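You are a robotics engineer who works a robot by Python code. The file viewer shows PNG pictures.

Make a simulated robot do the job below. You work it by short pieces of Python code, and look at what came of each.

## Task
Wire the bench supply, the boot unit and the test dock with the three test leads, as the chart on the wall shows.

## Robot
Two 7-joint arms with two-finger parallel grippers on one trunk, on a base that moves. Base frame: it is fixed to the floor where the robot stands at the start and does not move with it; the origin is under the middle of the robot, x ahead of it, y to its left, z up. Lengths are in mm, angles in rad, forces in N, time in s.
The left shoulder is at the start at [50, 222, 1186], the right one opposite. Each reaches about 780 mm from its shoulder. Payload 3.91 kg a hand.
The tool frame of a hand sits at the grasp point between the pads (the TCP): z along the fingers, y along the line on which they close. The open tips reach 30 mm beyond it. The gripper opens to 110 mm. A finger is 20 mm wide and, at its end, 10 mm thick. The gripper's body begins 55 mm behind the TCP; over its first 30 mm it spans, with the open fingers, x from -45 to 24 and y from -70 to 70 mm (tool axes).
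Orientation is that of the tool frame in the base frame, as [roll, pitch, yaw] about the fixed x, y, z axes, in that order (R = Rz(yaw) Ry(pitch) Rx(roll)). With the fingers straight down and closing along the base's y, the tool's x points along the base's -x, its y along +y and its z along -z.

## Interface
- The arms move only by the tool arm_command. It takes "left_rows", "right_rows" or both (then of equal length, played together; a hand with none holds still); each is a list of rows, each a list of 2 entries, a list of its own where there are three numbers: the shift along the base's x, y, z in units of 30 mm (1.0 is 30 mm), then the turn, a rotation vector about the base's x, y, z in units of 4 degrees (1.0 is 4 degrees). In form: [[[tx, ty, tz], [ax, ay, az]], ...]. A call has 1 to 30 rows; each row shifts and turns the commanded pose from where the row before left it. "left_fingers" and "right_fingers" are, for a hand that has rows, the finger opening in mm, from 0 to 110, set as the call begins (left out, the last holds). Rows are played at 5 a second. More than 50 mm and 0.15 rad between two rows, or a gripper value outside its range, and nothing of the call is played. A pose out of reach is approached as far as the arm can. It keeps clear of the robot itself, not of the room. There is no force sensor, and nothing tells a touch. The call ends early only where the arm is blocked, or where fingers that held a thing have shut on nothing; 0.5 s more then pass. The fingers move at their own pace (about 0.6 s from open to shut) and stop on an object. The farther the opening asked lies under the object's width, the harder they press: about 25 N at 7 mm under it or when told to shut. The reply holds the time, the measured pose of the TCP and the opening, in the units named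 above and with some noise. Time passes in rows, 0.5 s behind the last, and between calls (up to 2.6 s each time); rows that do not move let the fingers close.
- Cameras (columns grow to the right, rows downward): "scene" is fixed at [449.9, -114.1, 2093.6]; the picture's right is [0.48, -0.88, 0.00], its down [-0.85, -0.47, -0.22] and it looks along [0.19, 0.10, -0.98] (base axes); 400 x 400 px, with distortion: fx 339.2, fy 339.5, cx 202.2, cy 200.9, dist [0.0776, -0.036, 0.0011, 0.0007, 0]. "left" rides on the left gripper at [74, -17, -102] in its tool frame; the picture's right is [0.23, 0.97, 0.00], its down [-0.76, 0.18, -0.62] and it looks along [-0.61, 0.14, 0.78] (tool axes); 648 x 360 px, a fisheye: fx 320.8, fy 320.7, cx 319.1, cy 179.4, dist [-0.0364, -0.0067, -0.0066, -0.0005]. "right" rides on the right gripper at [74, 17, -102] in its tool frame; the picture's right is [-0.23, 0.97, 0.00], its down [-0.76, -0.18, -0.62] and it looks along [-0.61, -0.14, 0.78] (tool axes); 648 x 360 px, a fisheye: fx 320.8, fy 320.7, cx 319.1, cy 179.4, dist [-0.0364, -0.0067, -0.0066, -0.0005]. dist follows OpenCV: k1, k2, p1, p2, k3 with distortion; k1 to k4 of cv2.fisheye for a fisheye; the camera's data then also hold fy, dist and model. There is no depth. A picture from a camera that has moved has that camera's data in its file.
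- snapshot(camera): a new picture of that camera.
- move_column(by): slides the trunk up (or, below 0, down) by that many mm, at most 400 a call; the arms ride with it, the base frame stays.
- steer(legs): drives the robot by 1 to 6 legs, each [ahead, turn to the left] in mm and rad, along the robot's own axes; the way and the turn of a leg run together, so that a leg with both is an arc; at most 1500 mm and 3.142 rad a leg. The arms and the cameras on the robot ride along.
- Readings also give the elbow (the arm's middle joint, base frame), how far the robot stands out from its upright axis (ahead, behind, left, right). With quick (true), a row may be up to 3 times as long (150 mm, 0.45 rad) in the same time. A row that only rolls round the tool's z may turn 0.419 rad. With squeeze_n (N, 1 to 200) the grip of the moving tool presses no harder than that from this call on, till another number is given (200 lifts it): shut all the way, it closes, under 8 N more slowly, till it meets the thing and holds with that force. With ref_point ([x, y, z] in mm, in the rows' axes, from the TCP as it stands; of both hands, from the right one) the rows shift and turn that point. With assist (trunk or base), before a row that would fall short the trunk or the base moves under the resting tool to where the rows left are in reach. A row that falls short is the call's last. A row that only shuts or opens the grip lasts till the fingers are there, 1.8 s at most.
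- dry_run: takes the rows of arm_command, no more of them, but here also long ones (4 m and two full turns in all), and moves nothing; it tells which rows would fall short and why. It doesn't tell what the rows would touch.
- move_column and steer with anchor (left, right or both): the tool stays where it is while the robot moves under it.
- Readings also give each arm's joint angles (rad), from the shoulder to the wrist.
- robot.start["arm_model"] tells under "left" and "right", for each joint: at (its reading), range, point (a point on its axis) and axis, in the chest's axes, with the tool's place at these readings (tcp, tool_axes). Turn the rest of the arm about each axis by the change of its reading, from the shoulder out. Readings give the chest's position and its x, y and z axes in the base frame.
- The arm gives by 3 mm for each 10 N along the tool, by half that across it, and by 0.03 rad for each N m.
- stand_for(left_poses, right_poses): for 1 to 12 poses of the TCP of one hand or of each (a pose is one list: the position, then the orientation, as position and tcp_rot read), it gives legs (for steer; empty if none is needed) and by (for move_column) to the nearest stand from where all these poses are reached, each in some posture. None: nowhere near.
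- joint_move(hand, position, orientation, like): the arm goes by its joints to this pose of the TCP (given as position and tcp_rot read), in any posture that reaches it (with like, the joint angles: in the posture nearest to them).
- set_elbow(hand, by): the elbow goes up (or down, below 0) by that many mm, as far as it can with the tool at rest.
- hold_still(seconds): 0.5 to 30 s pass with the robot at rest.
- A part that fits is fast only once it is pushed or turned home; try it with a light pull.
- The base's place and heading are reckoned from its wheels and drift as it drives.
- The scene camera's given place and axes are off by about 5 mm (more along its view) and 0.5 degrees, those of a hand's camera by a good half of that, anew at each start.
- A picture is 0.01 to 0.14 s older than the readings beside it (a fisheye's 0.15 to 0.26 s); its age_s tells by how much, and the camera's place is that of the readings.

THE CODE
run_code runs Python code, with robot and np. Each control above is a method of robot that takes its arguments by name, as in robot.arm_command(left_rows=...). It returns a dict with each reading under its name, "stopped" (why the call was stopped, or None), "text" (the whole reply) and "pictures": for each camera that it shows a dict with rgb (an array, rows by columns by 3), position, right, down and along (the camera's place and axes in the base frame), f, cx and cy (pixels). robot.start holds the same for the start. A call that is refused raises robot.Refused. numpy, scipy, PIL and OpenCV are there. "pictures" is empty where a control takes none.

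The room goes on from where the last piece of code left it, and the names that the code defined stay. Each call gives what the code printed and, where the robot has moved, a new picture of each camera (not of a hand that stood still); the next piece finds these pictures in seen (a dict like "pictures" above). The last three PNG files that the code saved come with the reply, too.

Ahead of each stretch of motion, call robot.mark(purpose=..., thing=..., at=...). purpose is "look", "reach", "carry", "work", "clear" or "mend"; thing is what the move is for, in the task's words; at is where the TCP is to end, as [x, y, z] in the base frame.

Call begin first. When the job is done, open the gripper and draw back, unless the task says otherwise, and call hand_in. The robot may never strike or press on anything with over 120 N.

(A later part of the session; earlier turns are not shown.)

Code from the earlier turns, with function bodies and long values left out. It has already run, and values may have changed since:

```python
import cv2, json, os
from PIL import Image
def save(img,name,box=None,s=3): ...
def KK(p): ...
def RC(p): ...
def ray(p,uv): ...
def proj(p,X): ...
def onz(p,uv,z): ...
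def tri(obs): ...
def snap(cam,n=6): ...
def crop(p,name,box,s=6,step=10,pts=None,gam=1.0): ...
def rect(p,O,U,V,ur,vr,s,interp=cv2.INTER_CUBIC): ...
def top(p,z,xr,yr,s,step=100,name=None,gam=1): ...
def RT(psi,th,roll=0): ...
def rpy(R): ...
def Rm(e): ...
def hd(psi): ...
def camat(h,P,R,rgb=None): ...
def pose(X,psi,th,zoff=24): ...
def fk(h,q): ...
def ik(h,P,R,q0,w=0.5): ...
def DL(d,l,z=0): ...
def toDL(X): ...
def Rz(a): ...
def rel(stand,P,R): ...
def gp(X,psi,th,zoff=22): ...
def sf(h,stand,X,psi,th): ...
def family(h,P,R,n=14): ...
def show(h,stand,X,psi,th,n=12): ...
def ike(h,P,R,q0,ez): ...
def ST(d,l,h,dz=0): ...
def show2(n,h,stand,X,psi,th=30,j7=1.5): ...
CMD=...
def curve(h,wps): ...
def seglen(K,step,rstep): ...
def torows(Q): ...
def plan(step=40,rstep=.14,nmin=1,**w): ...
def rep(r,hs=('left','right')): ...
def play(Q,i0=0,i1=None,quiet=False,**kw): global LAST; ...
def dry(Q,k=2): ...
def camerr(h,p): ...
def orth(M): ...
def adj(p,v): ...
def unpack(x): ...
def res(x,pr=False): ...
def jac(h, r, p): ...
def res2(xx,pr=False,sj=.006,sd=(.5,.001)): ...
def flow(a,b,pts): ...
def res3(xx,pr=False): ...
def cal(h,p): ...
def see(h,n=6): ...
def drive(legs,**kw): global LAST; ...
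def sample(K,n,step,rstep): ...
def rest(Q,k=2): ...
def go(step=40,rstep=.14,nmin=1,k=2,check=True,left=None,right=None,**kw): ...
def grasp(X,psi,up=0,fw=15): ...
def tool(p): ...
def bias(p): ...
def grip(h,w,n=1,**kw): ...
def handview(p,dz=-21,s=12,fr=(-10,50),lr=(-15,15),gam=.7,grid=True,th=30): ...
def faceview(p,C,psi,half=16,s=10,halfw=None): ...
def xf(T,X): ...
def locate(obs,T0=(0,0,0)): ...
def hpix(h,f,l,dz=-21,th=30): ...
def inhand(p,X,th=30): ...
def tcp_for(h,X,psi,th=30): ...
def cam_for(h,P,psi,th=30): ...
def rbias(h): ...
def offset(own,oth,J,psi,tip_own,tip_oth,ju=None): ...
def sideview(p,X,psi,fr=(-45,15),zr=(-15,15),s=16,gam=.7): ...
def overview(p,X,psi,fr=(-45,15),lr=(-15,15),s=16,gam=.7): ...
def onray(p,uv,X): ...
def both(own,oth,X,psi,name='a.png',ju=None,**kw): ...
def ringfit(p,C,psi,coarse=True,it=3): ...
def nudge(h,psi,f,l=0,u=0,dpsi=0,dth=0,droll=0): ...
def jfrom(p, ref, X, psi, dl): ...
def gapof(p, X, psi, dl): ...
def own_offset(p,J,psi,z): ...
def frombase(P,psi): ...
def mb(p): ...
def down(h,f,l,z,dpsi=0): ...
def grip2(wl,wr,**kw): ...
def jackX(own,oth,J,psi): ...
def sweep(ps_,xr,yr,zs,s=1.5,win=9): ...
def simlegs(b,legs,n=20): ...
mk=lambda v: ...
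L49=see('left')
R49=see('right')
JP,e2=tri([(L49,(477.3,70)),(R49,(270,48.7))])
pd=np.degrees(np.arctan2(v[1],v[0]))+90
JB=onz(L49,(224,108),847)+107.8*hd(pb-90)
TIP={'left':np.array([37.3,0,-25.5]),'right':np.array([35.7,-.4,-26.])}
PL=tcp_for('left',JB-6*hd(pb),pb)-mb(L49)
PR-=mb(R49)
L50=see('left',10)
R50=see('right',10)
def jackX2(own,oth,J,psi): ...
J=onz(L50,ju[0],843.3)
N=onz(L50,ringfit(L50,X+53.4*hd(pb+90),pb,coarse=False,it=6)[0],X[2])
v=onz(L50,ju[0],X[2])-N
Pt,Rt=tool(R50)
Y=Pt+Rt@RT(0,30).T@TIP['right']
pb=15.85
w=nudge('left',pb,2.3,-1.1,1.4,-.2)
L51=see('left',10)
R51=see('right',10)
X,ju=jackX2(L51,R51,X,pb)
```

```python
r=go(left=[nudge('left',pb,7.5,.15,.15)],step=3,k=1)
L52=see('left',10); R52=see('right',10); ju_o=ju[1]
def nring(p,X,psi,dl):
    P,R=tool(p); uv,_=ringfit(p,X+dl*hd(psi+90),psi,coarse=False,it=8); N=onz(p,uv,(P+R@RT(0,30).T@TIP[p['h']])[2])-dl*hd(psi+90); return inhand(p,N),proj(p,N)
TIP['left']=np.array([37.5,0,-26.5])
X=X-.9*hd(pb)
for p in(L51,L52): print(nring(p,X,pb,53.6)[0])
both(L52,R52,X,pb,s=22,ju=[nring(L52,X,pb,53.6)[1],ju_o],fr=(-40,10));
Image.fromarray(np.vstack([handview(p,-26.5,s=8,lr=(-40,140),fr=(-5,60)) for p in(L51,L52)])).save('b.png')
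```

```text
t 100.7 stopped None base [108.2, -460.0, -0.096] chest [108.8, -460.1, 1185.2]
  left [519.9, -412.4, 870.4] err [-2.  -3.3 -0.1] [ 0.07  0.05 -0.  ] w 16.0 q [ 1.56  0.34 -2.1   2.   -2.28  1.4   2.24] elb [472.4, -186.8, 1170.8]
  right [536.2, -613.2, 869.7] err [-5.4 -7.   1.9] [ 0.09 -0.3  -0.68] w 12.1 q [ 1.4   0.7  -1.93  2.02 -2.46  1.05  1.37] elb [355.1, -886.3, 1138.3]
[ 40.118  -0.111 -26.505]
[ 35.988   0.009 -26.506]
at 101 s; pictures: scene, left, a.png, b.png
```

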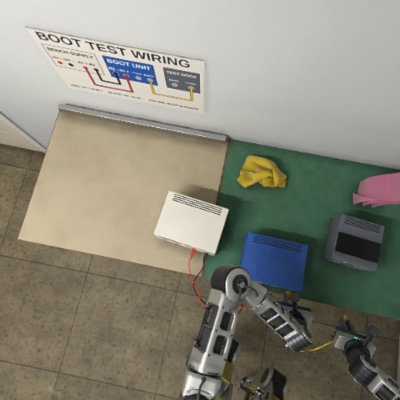

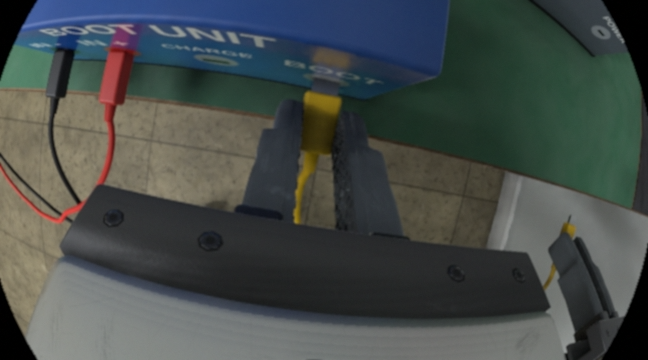

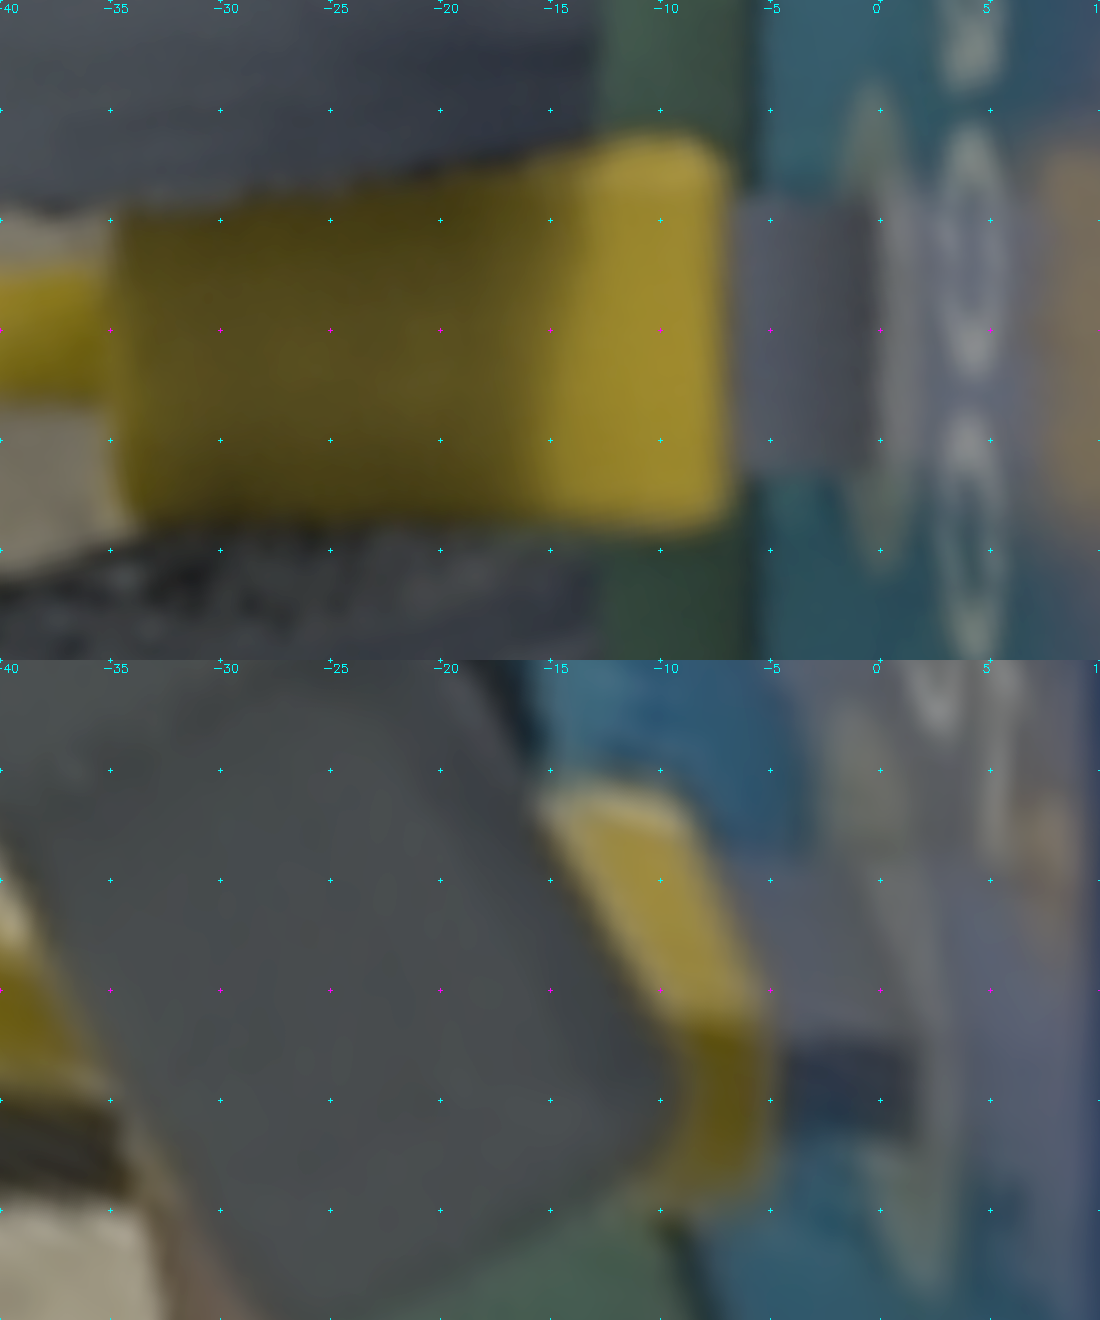

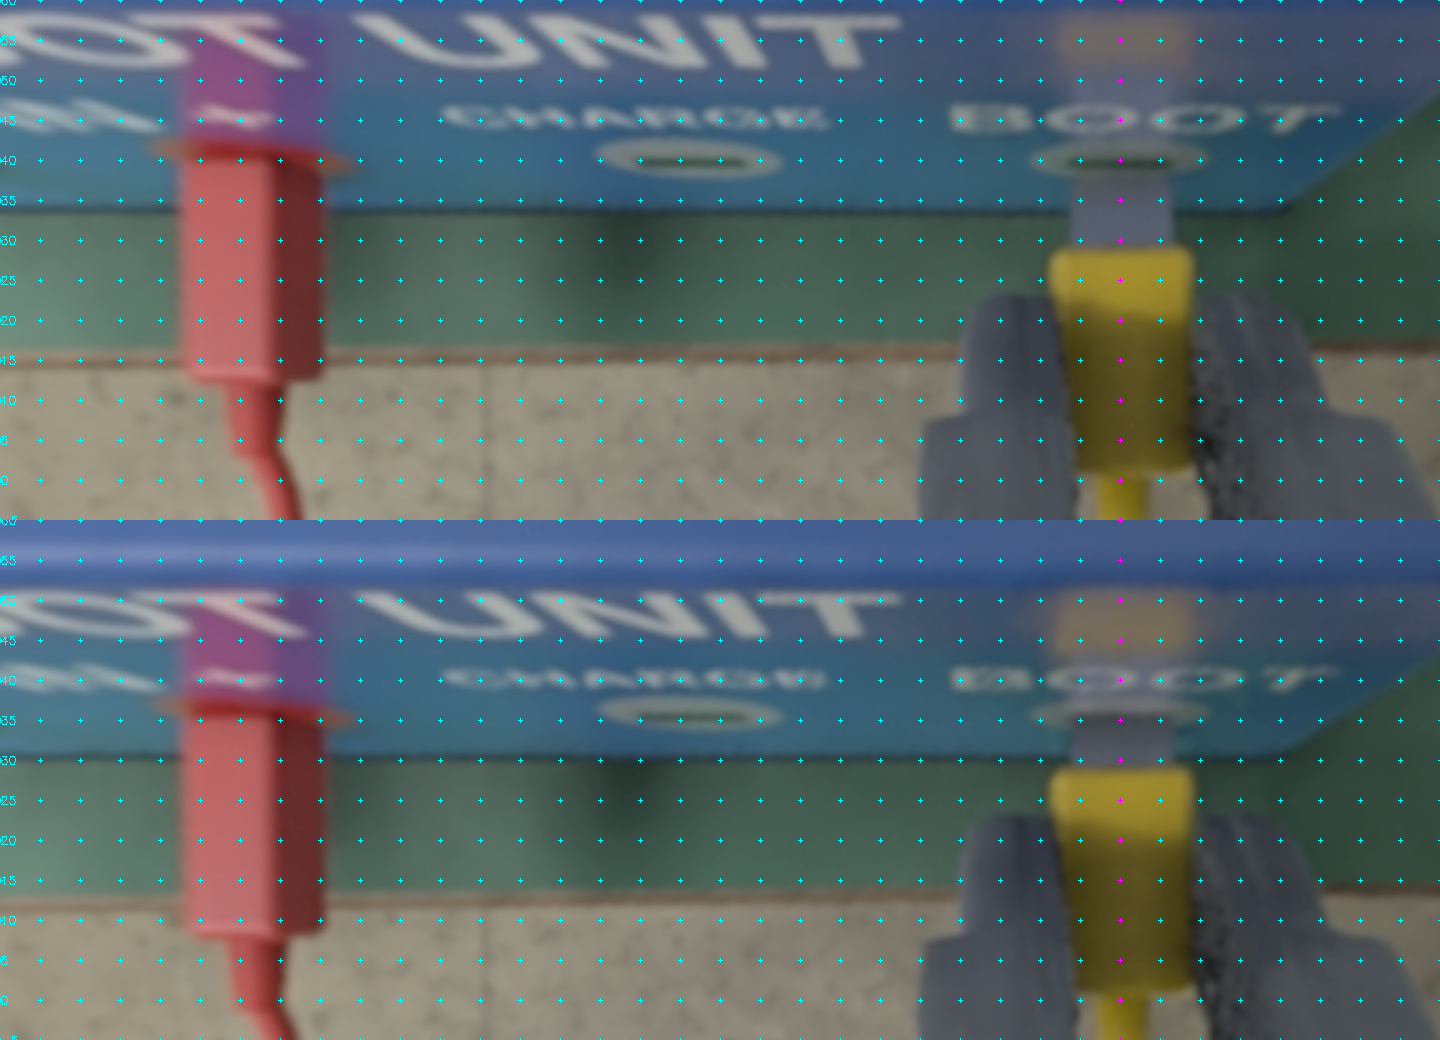

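```python
r=go(left=[nudge('left',pb,5,0,0)],step=3,k=1)
L53=see('left',10); R53=see('right',10); g=nring(L53,X,pb,53.6)[0]; print(g)
if g[0]<33.5:
    r=go(left=[nudge('left',pb,6.5,0,0)],step=3,k=1)
    L53=see('left',10); R53=see('right',10); print(nring(L53,X,pb,53.6)[0])
both(L53,R53,X,pb,s=22,ju=[nring(L53,X,pb,53.6)[1],ju_o],fr=(-40,10));
Image.fromarray(handview(L53,-26.5,s=8,lr=(-40,140),fr=(-5,60))).save('b.png')
```

```text
t 101.7 stopped None base [108.2, -460.0, -0.096] chest [108.7, -458.7, 1185.2]
  left [521.7, -411.1, 870.3] err [-5.  -3.3 -0.2] [0.1  0.3  0.05] w 16.0 q [ 1.57  0.34 -2.11  1.99 -2.26  1.38  2.24] elb [473.2, -185.8, 1172.5]
  right [535.9, -613.3, 870.0] err [-5.7 -7.1  2.2] [ 0.11 -0.41 -0.68] w 12.1 q [ 1.4   0.7  -1.93  2.02 -2.46  1.05  1.37] elb [355.1, -886.3, 1138.3]
[ 34.173   0.027 -26.52 ]
at 102 s; pictures: scene, a.png, b.png
```

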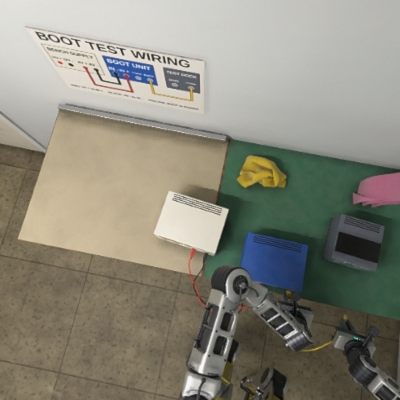

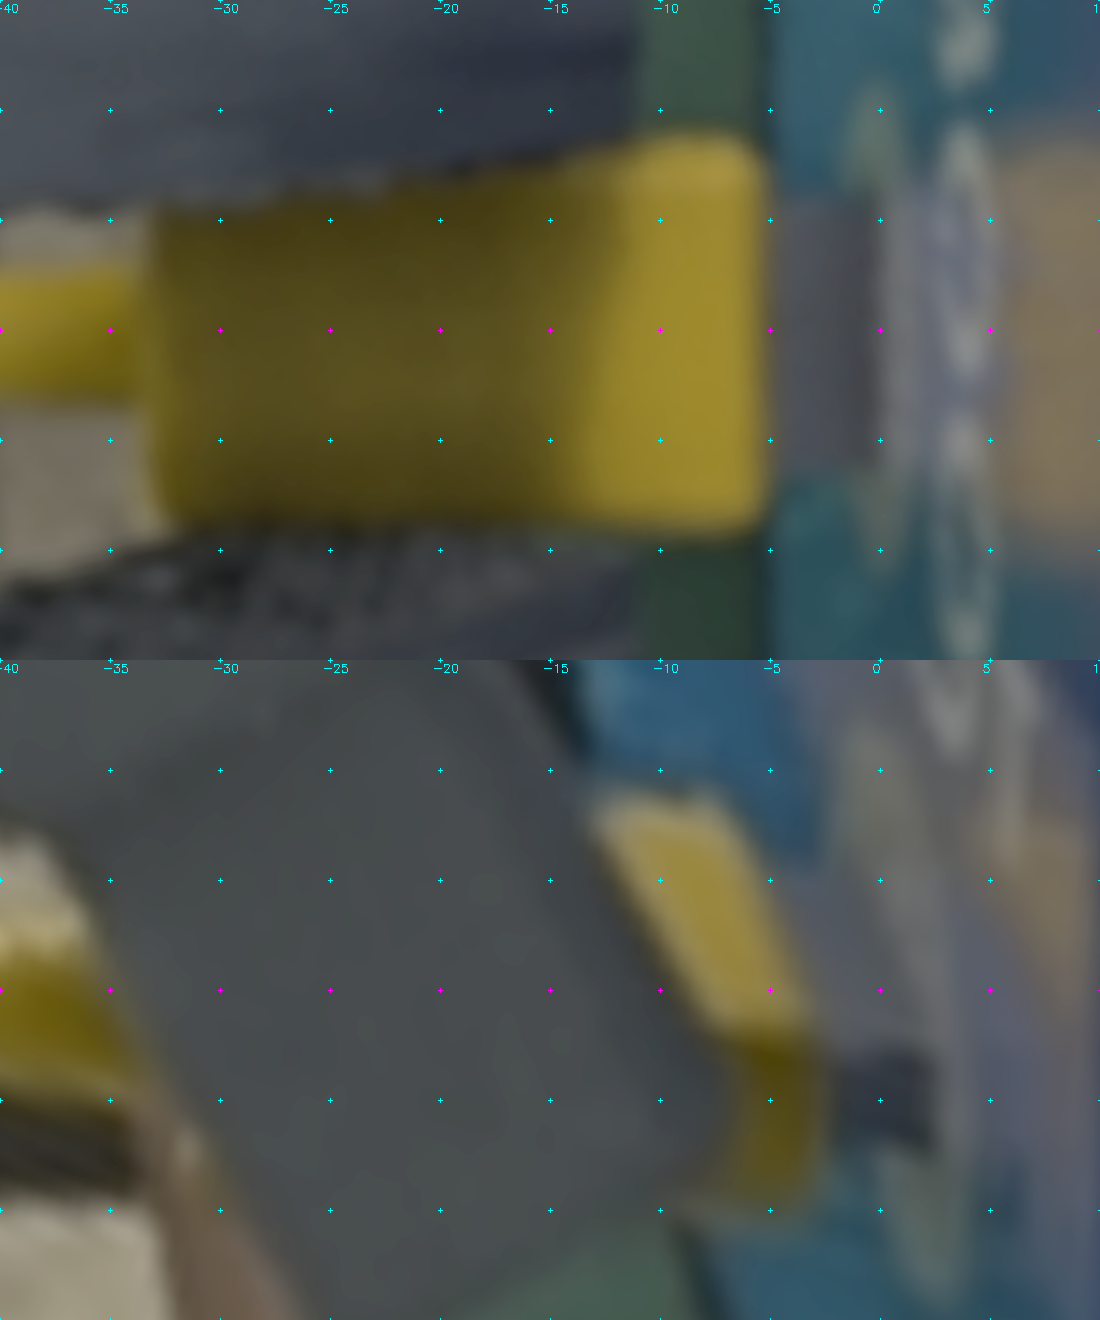

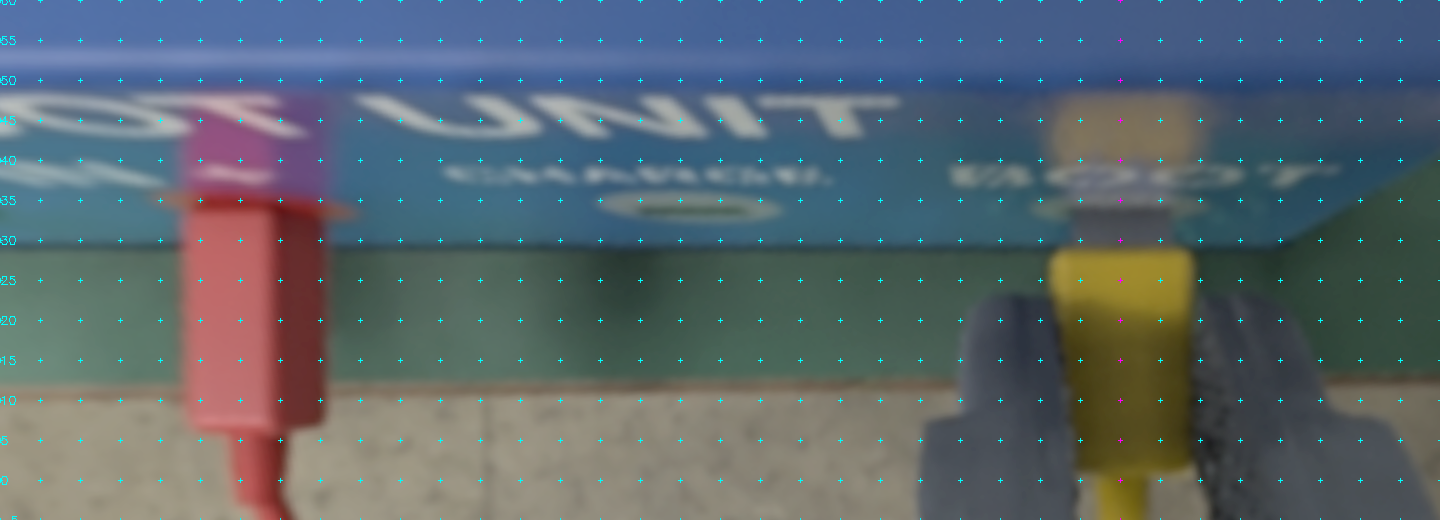

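```python
r=go(left=[nudge('left',pb,4,0,0)],step=3,k=1)
L54=see('left',10); R54=see('right',10); g=nring(L54,X,pb,53.6)[0]; print(g)
both(L54,R54,X,pb,s=22,ju=[nring(L54,X,pb,53.6)[1],ju_o],fr=(-40,10));
Image.fromarray(np.vstack([handview(p,-67,s=7,lr=(-50,160),fr=(-5,50)) for p in(L51,L53,L54)])).save('b.png')
```

```text
t 102.4 stopped None base [108.2, -460.0, -0.096] chest [108.8, -458.6, 1185.2]
  left [525.0, -409.8, 870.4] err [-5.6 -3.1 -0.1] [0.18 0.38 0.11] w 16.0 q [ 1.57  0.34 -2.11  1.98 -2.26  1.38  2.23] elb [472.2, -192.3, 1176.1]
  right [536.0, -613.2, 870.0] err [-5.6 -7.   2.2] [ 0.11 -0.41 -0.68] w 12.1 q [ 1.4   0.7  -1.93  2.02 -2.46  1.05  1.37] elb [355.1, -886.3, 1138.3]
[ 30.645   0.027 -26.547]
at 103 s; pictures: scene, left, a.png, b.png
```

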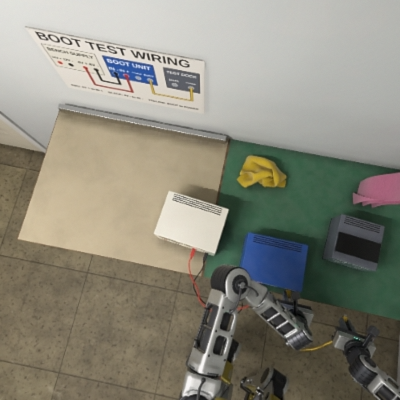

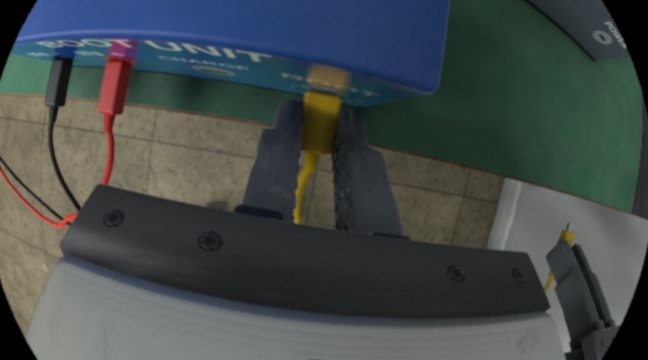

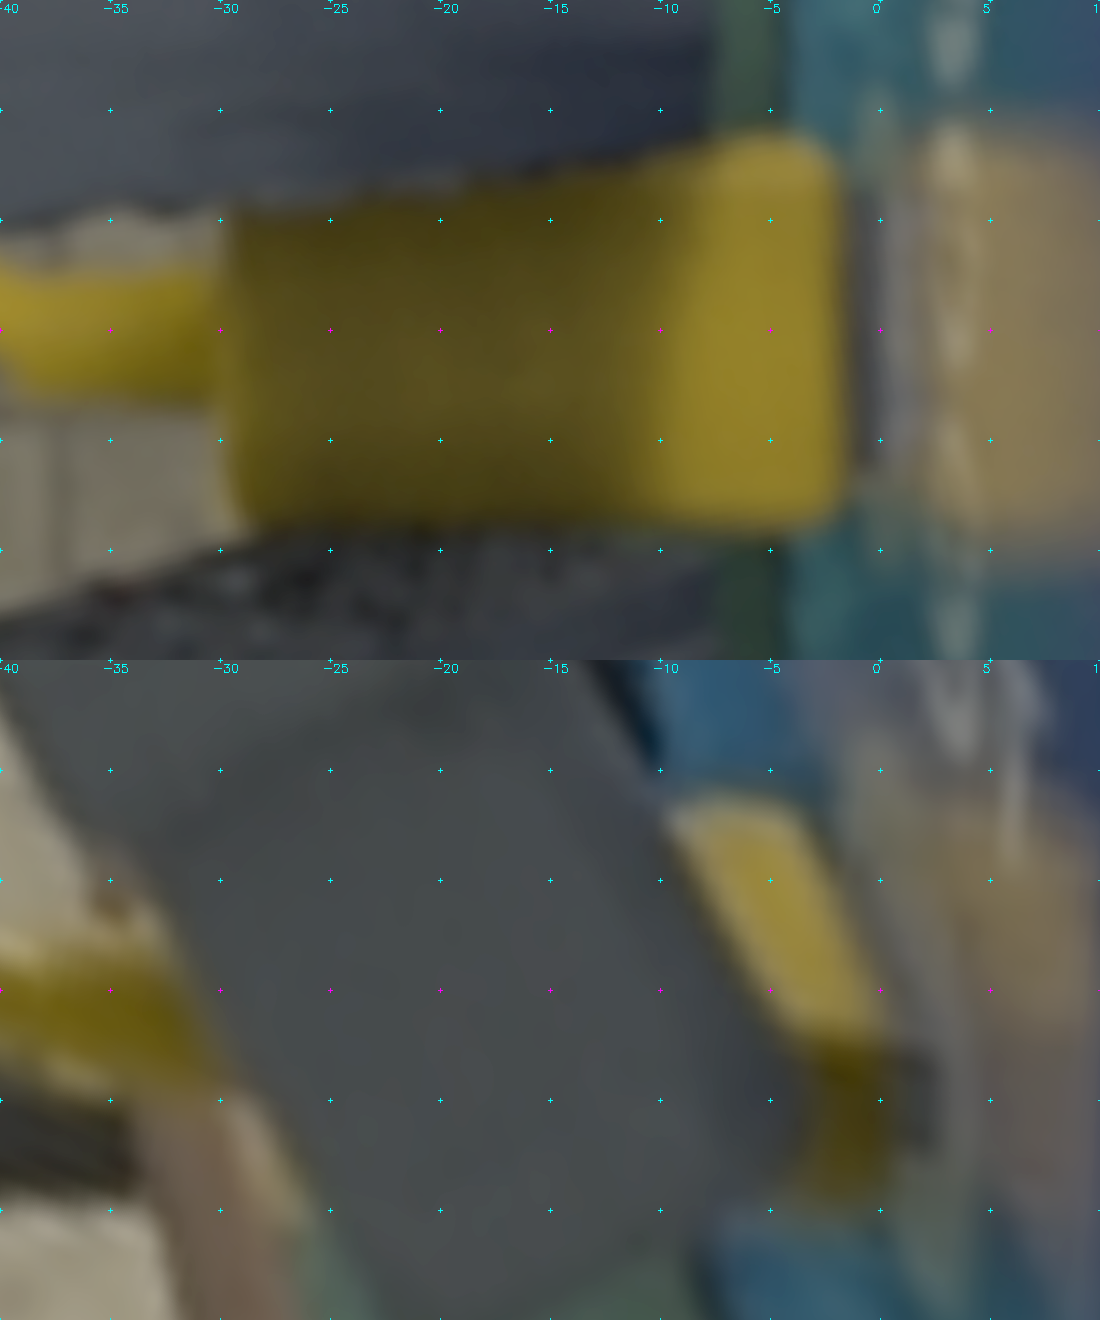

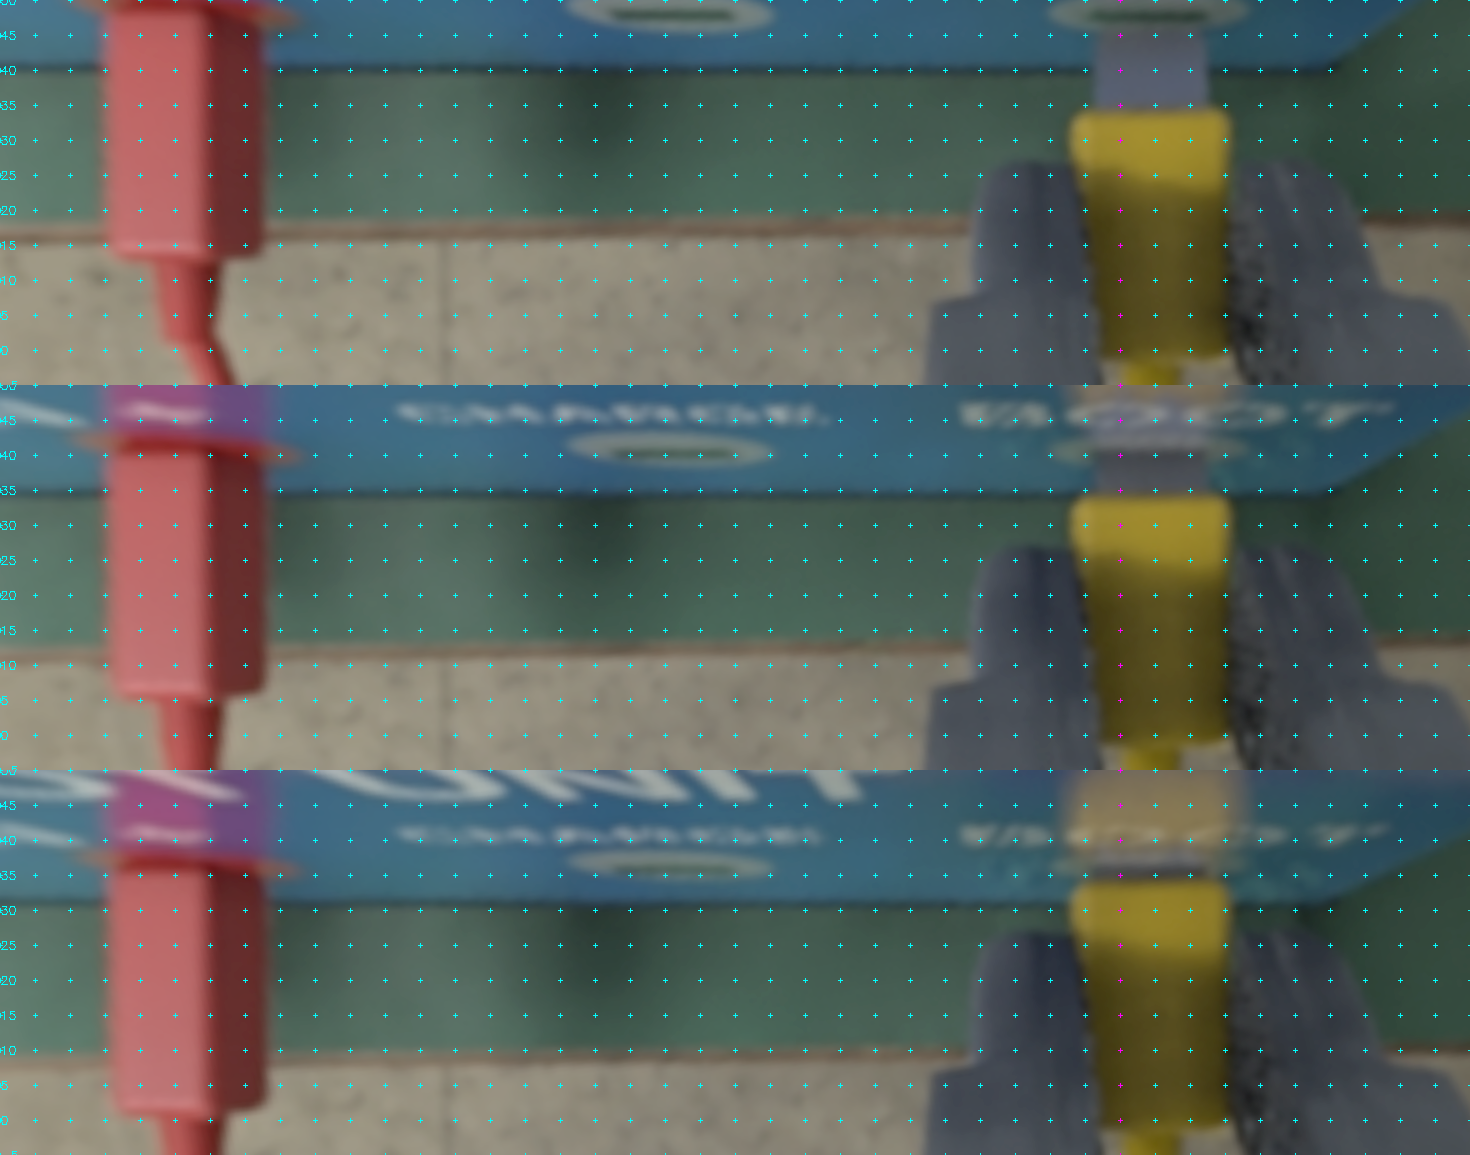

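```python
r=go(left=[nudge('left',pb,4.2,0,0)],step=3,k=1)
L55=see('left',10); R55=see('right',10); g=nring(L55,X,pb,53.6)[0]; print(g)
both(L55,R55,X,pb,s=22,ju=[nring(L55,X,pb,53.6)[1],ju_o],fr=(-40,10));
Image.fromarray(np.vstack([handview(p,-67,s=7,lr=(-50,160),fr=(-5,50)) for p in(L54,L55)])).save('b.png')
```

```text
t 103.2 stopped None base [108.1, -460.0, -0.096] chest [108.2, -458.8, 1185.2]
  left [526.8, -409.2, 870.2] err [-7.8 -3.7 -0.3] [ 0.07  0.77 -0.01] w 16.0 q [ 1.57  0.35 -2.1   1.97 -2.26  1.36  2.21] elb [470.4, -182.2, 1176.7]
  right [535.8, -612.8, 869.2] err [-5.8 -6.6  1.4] [ 0.11 -0.41 -0.68] w 12.1 q [ 1.4   0.7  -1.93  2.02 -2.46  1.05  1.37] elb [355.1, -886.3, 1138.3]
[ 29.213   0.078 -26.598]
at 103 s; pictures: scene, a.png, b.png
```

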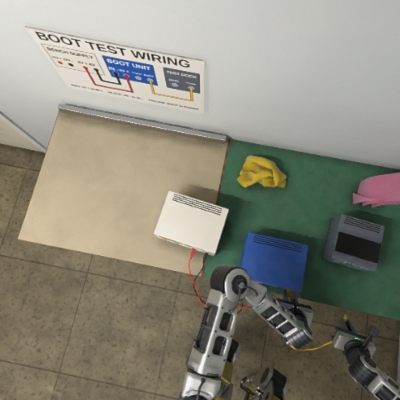

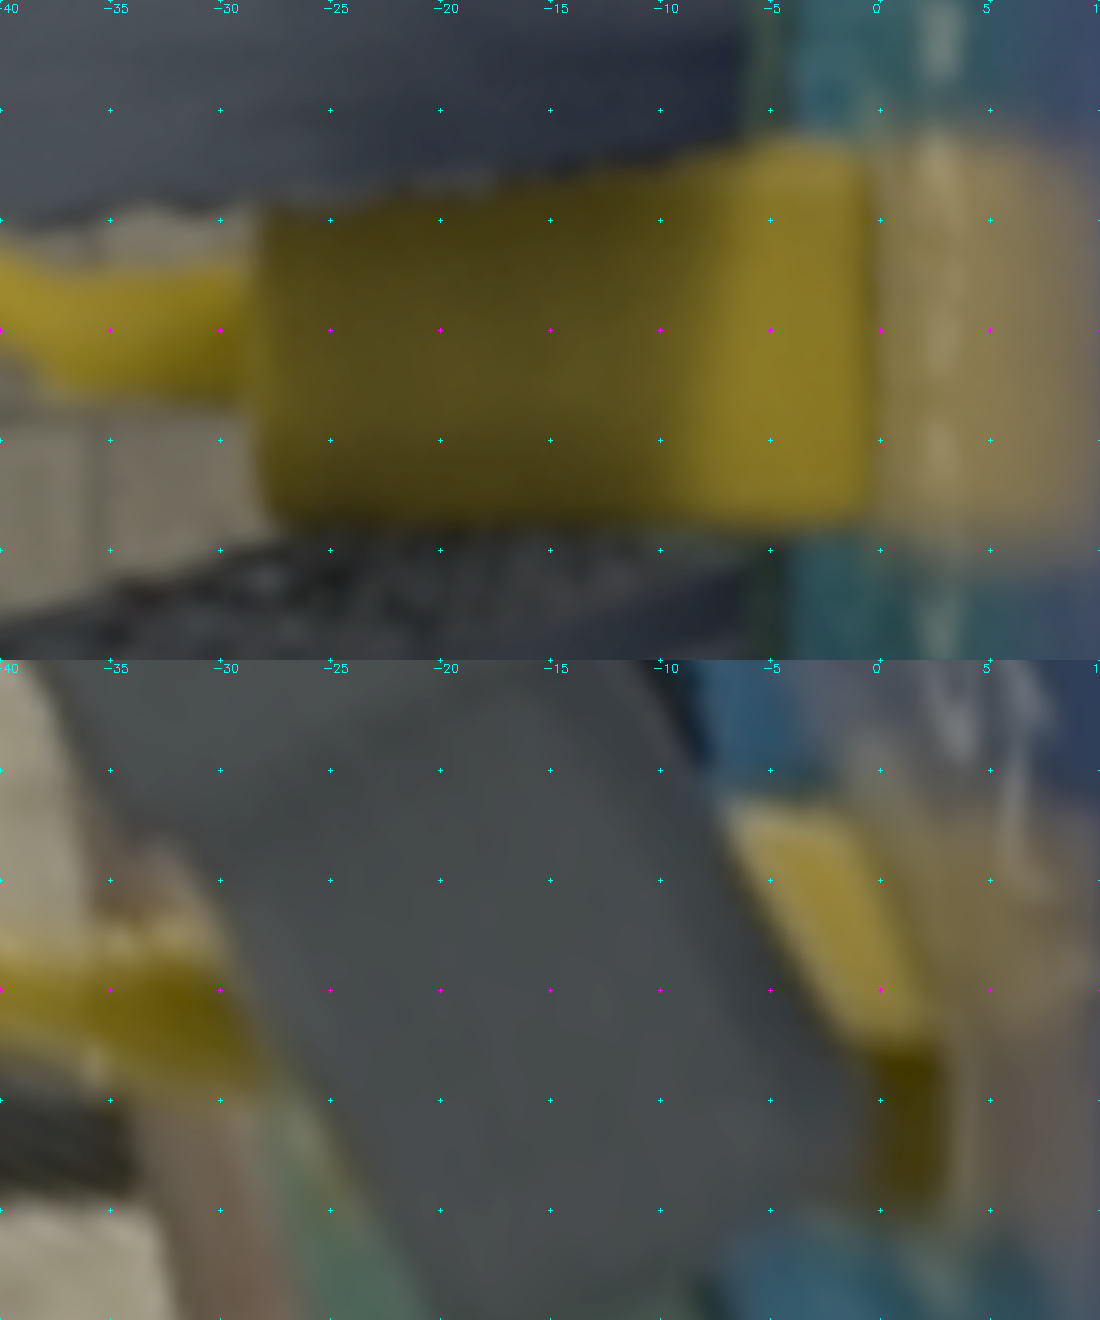

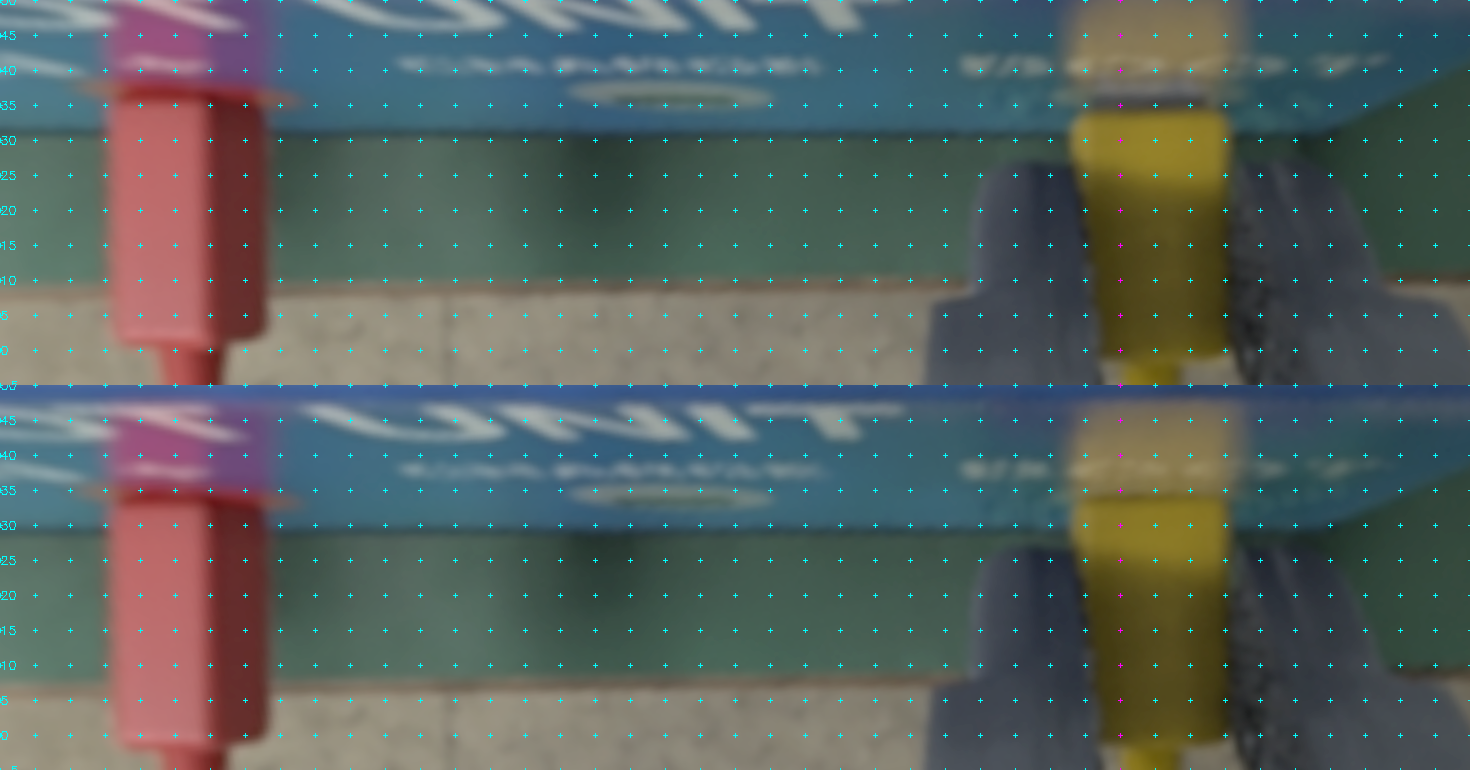

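```python
r=go(left=[nudge('left',pb,-10.8,0,0)],step=4,k=1)
L56=see('left',10); g=nring(L56,X,pb,53.6)[0]; print(g)
Image.fromarray(handview(L56,-26.5,s=8,lr=(-40,140),fr=(-5,60))).save('b.png')
assert g[0]<29.7
XB=X.copy()
uv,_=ringfit(L56,JP,pd,coarse=False,it=8); print('POWER by left cam',onz(L56,uv,843.3),JP)
PL=DL(470,-570,948)
print(proj(cam_for('left',PL,pb),JP))
robot.mark(purpose='clear',thing='yellow test lead in BOOT',at=list(PL))
r=grip('left',32,quiet=True)
TIP['right']=np.array([36.2,-.7,-26.7])
PR=tcp_for('right',JP-6*hd(pd),pd)-mb(see('right',1))
robot.mark(purpose='carry',thing='yellow test lead to POWER',at=list(PR))
r=go(left=[(CMD['left']['P']-14*hd(pb)+[0,0,25],pb,30),(CMD['left']['P']-8*hd(pb)+[0,-3,72],pb,30),(PL,pb,30)],right=[(PR-40*hd(pd)+[0,0,3],pd+.6,30),(PR,pd+.6,30)],step=30)
L57=see('left',12); R57=see('right',12)
X,ju=jackX2(R57,L57,JP,pd); both(R57,L57,X,pd,s=22,ju=ju,fr=(-40,10));
```

```text
t 104.4 stopped None base [108.3, -459.9, -0.096] chest [109.6, -458.9, 1185.5]
  left [527.2, -410.3, 869.9] err [ 3.  -1.8 -0.6] [ 0.35 -0.4   0.08] w 16.0 q [ 1.56  0.34 -2.11  1.99 -2.28  1.39  2.24] elb [473.6, -187.6, 1174.8]
  right [537.2, -612.6, 868.5] err [-4.4 -6.4  0.7] [ 0.09 -0.3  -0.68] w 12.1 q [ 1.4   0.7  -1.93  2.02 -2.46  1.05  1.37] elb [355.1, -886.3, 1138.3]
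[ 28.911  -0.254 -26.429]
POWER by left cam [ 737.536 -582.387  843.3  ] [ 735.615 -581.47   843.396]
[529.889 126.072]
t 107.1 stopped None base [108.2, -460.0, -0.096] chest [108.8, -458.5, 1185.1]
  left [620.5, -405.3, 946.4] err [ 1.6 -1.9 -1.6] [ 0.18 -0.15 -0.02] w 31.9 q [ 1.72  0.4  -1.99  1.76 -2.04  1.3   1.87] elb [465.9, -172.1, 1213.7]
  right [696.0, -588.9, 871.3] err [-3.1 -7.4  1.9] [ 0.09 -0.3  -0.88] w 12.1 q [ 1.42  0.35 -1.86  1.28 -2.05  0.84  0.92] elb [411.2, -792.6, 1136.9]
jack [ 736.25  -581.73   843.112] [ 0.1  0.1  0.1 -0.3] in hand [ 40.826  -0.694 -29.411]
side slope 1.0716924360355549 fwd slope -0.34289053880494
at 107 s; pictures: scene, right, left, b.png, a.png
```

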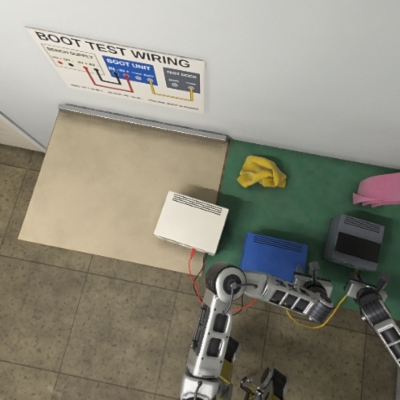

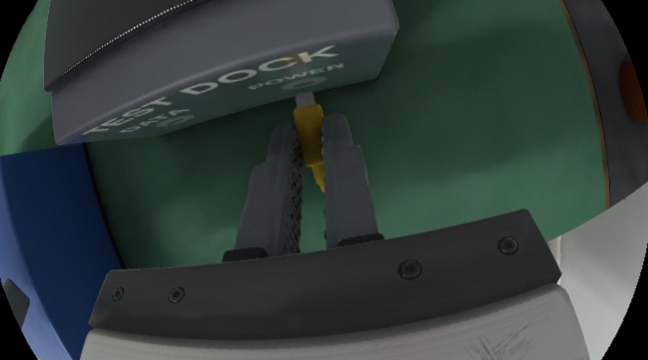

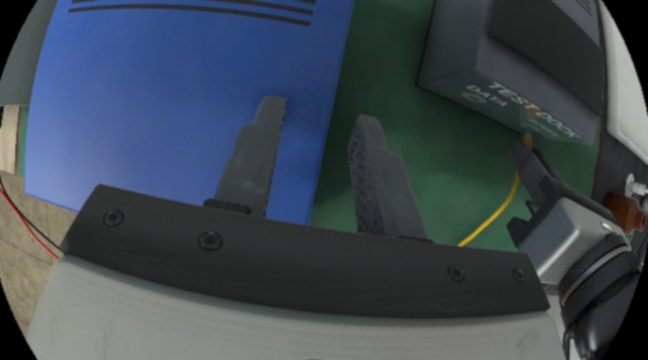

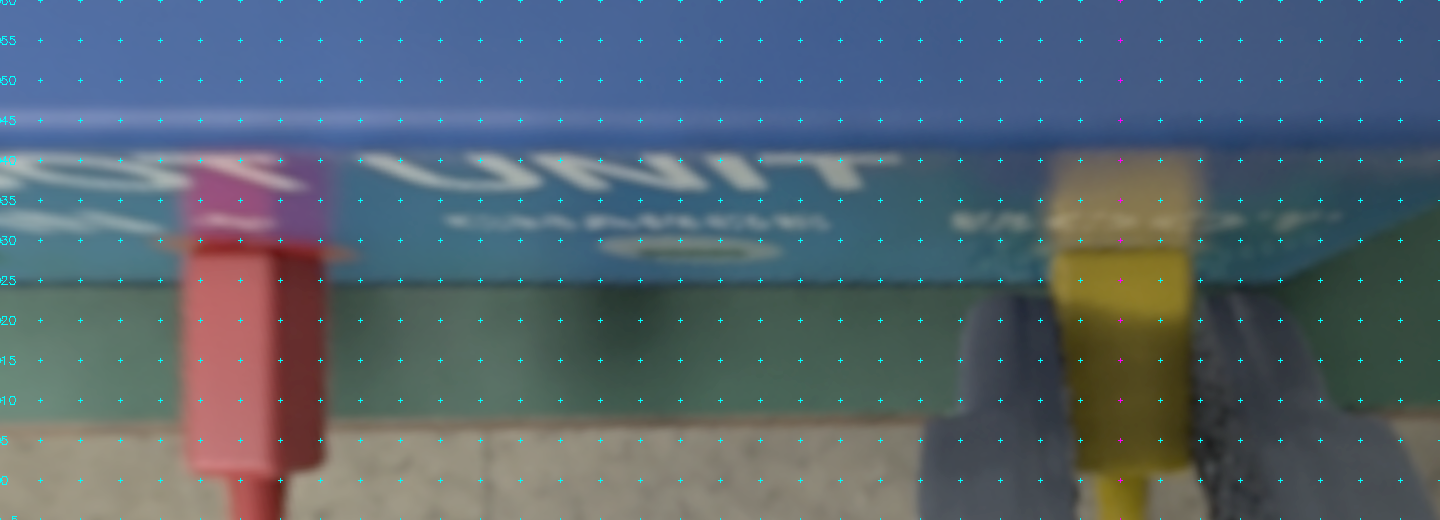

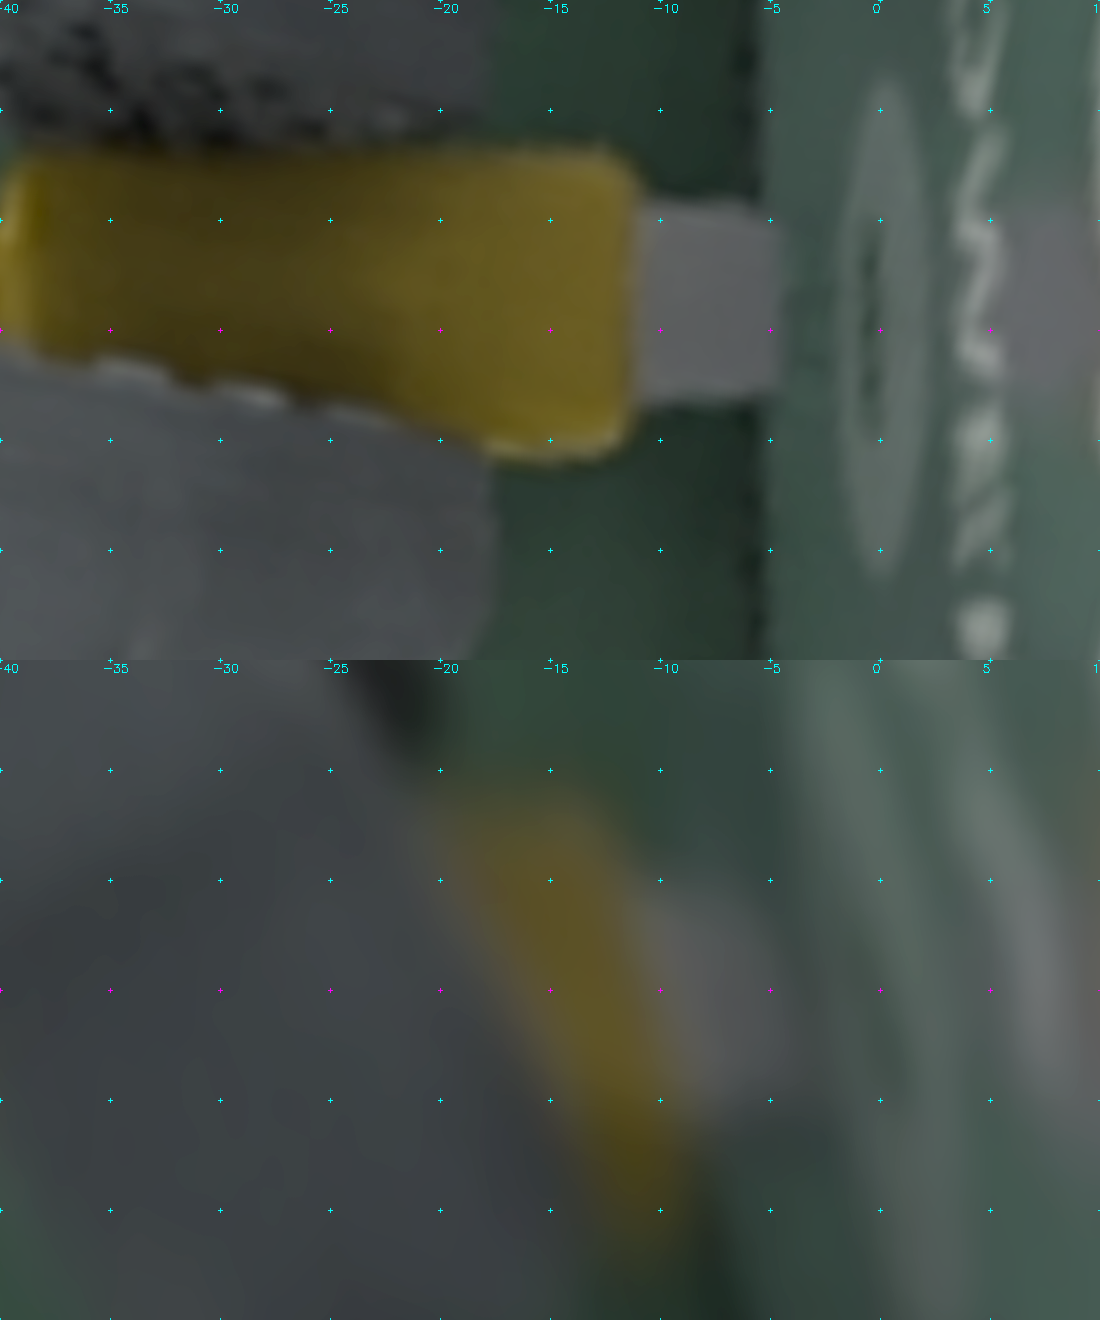

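```python
L57=see('left',30)
def stretch(im,lo=1,hi=99.5):
    a,b=np.percentile(im,[lo,hi]); return np.clip((im-a)/(b-a)*255,0,255).astype(np.uint8)
def side2(p,X,psi,fr=(-25,15),zr=(-25,25),s=16):
    q=dict(p); f=p['rgb'].astype(np.float32); q['rgb']=f+1.0*(f-cv2.GaussianBlur(f,(0,0),1.2))
    im=stretch(rect(q,X,hd(psi),[0,0,-1],fr,zr,s)).copy()
    for f in range(fr[0],fr[1]+1,5):
        cv2.putText(im,str(f),(int((f-fr[0])*s)-8,12),0,.4,(0,255,255),1)
        for z in range(zr[0],zr[1]+1,5): cv2.drawMarker(im,(int((f-fr[0])*s),int((z-zr[0])*s)),(0,255,255) if z else (255,0,255),cv2.MARKER_CROSS,5,1)
    return im
XD,juD=jackX2(R57,L57,X+72.1*hd(pd+90),pd); v=X-XD; print(np.linalg.norm(v),np.degrees(np.arctan2(v[1],v[0]))+90,bias(R57))
Image.fromarray(np.hstack([side2(L57,onray(L57,ju[1],X),pd),side2(L57,onray(L57,juD[1],XD),pd)])).save('a.png')
Image.fromarray(np.vstack([stretch(rect(p,X+[0,0,0],hd(pd-90),[0,0,-1],(-115,45),(-60,20),6).astype(float)) for p in(L57,R57,L56)])).save('b.png')
Image.fromarray(handview(R57,-27,s=9,lr=(-45,110),fr=(-5,60))).save('c.png')
```

```text
jack [ 721.963 -510.181  843.729] [ 0.1  0.1  0.1 -0.2] in hand [ 39.756  72.261 -28.867]
side slope 1.6313059417365265 fwd slope -0.5175748981672775
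72.9642789249621 11.2928377842387 (array([-3.309, -6.981,  2.924]), array([ 0.114, -0.269, -0.812]))
at 107 s; pictures: a.png, b.png, c.png
```

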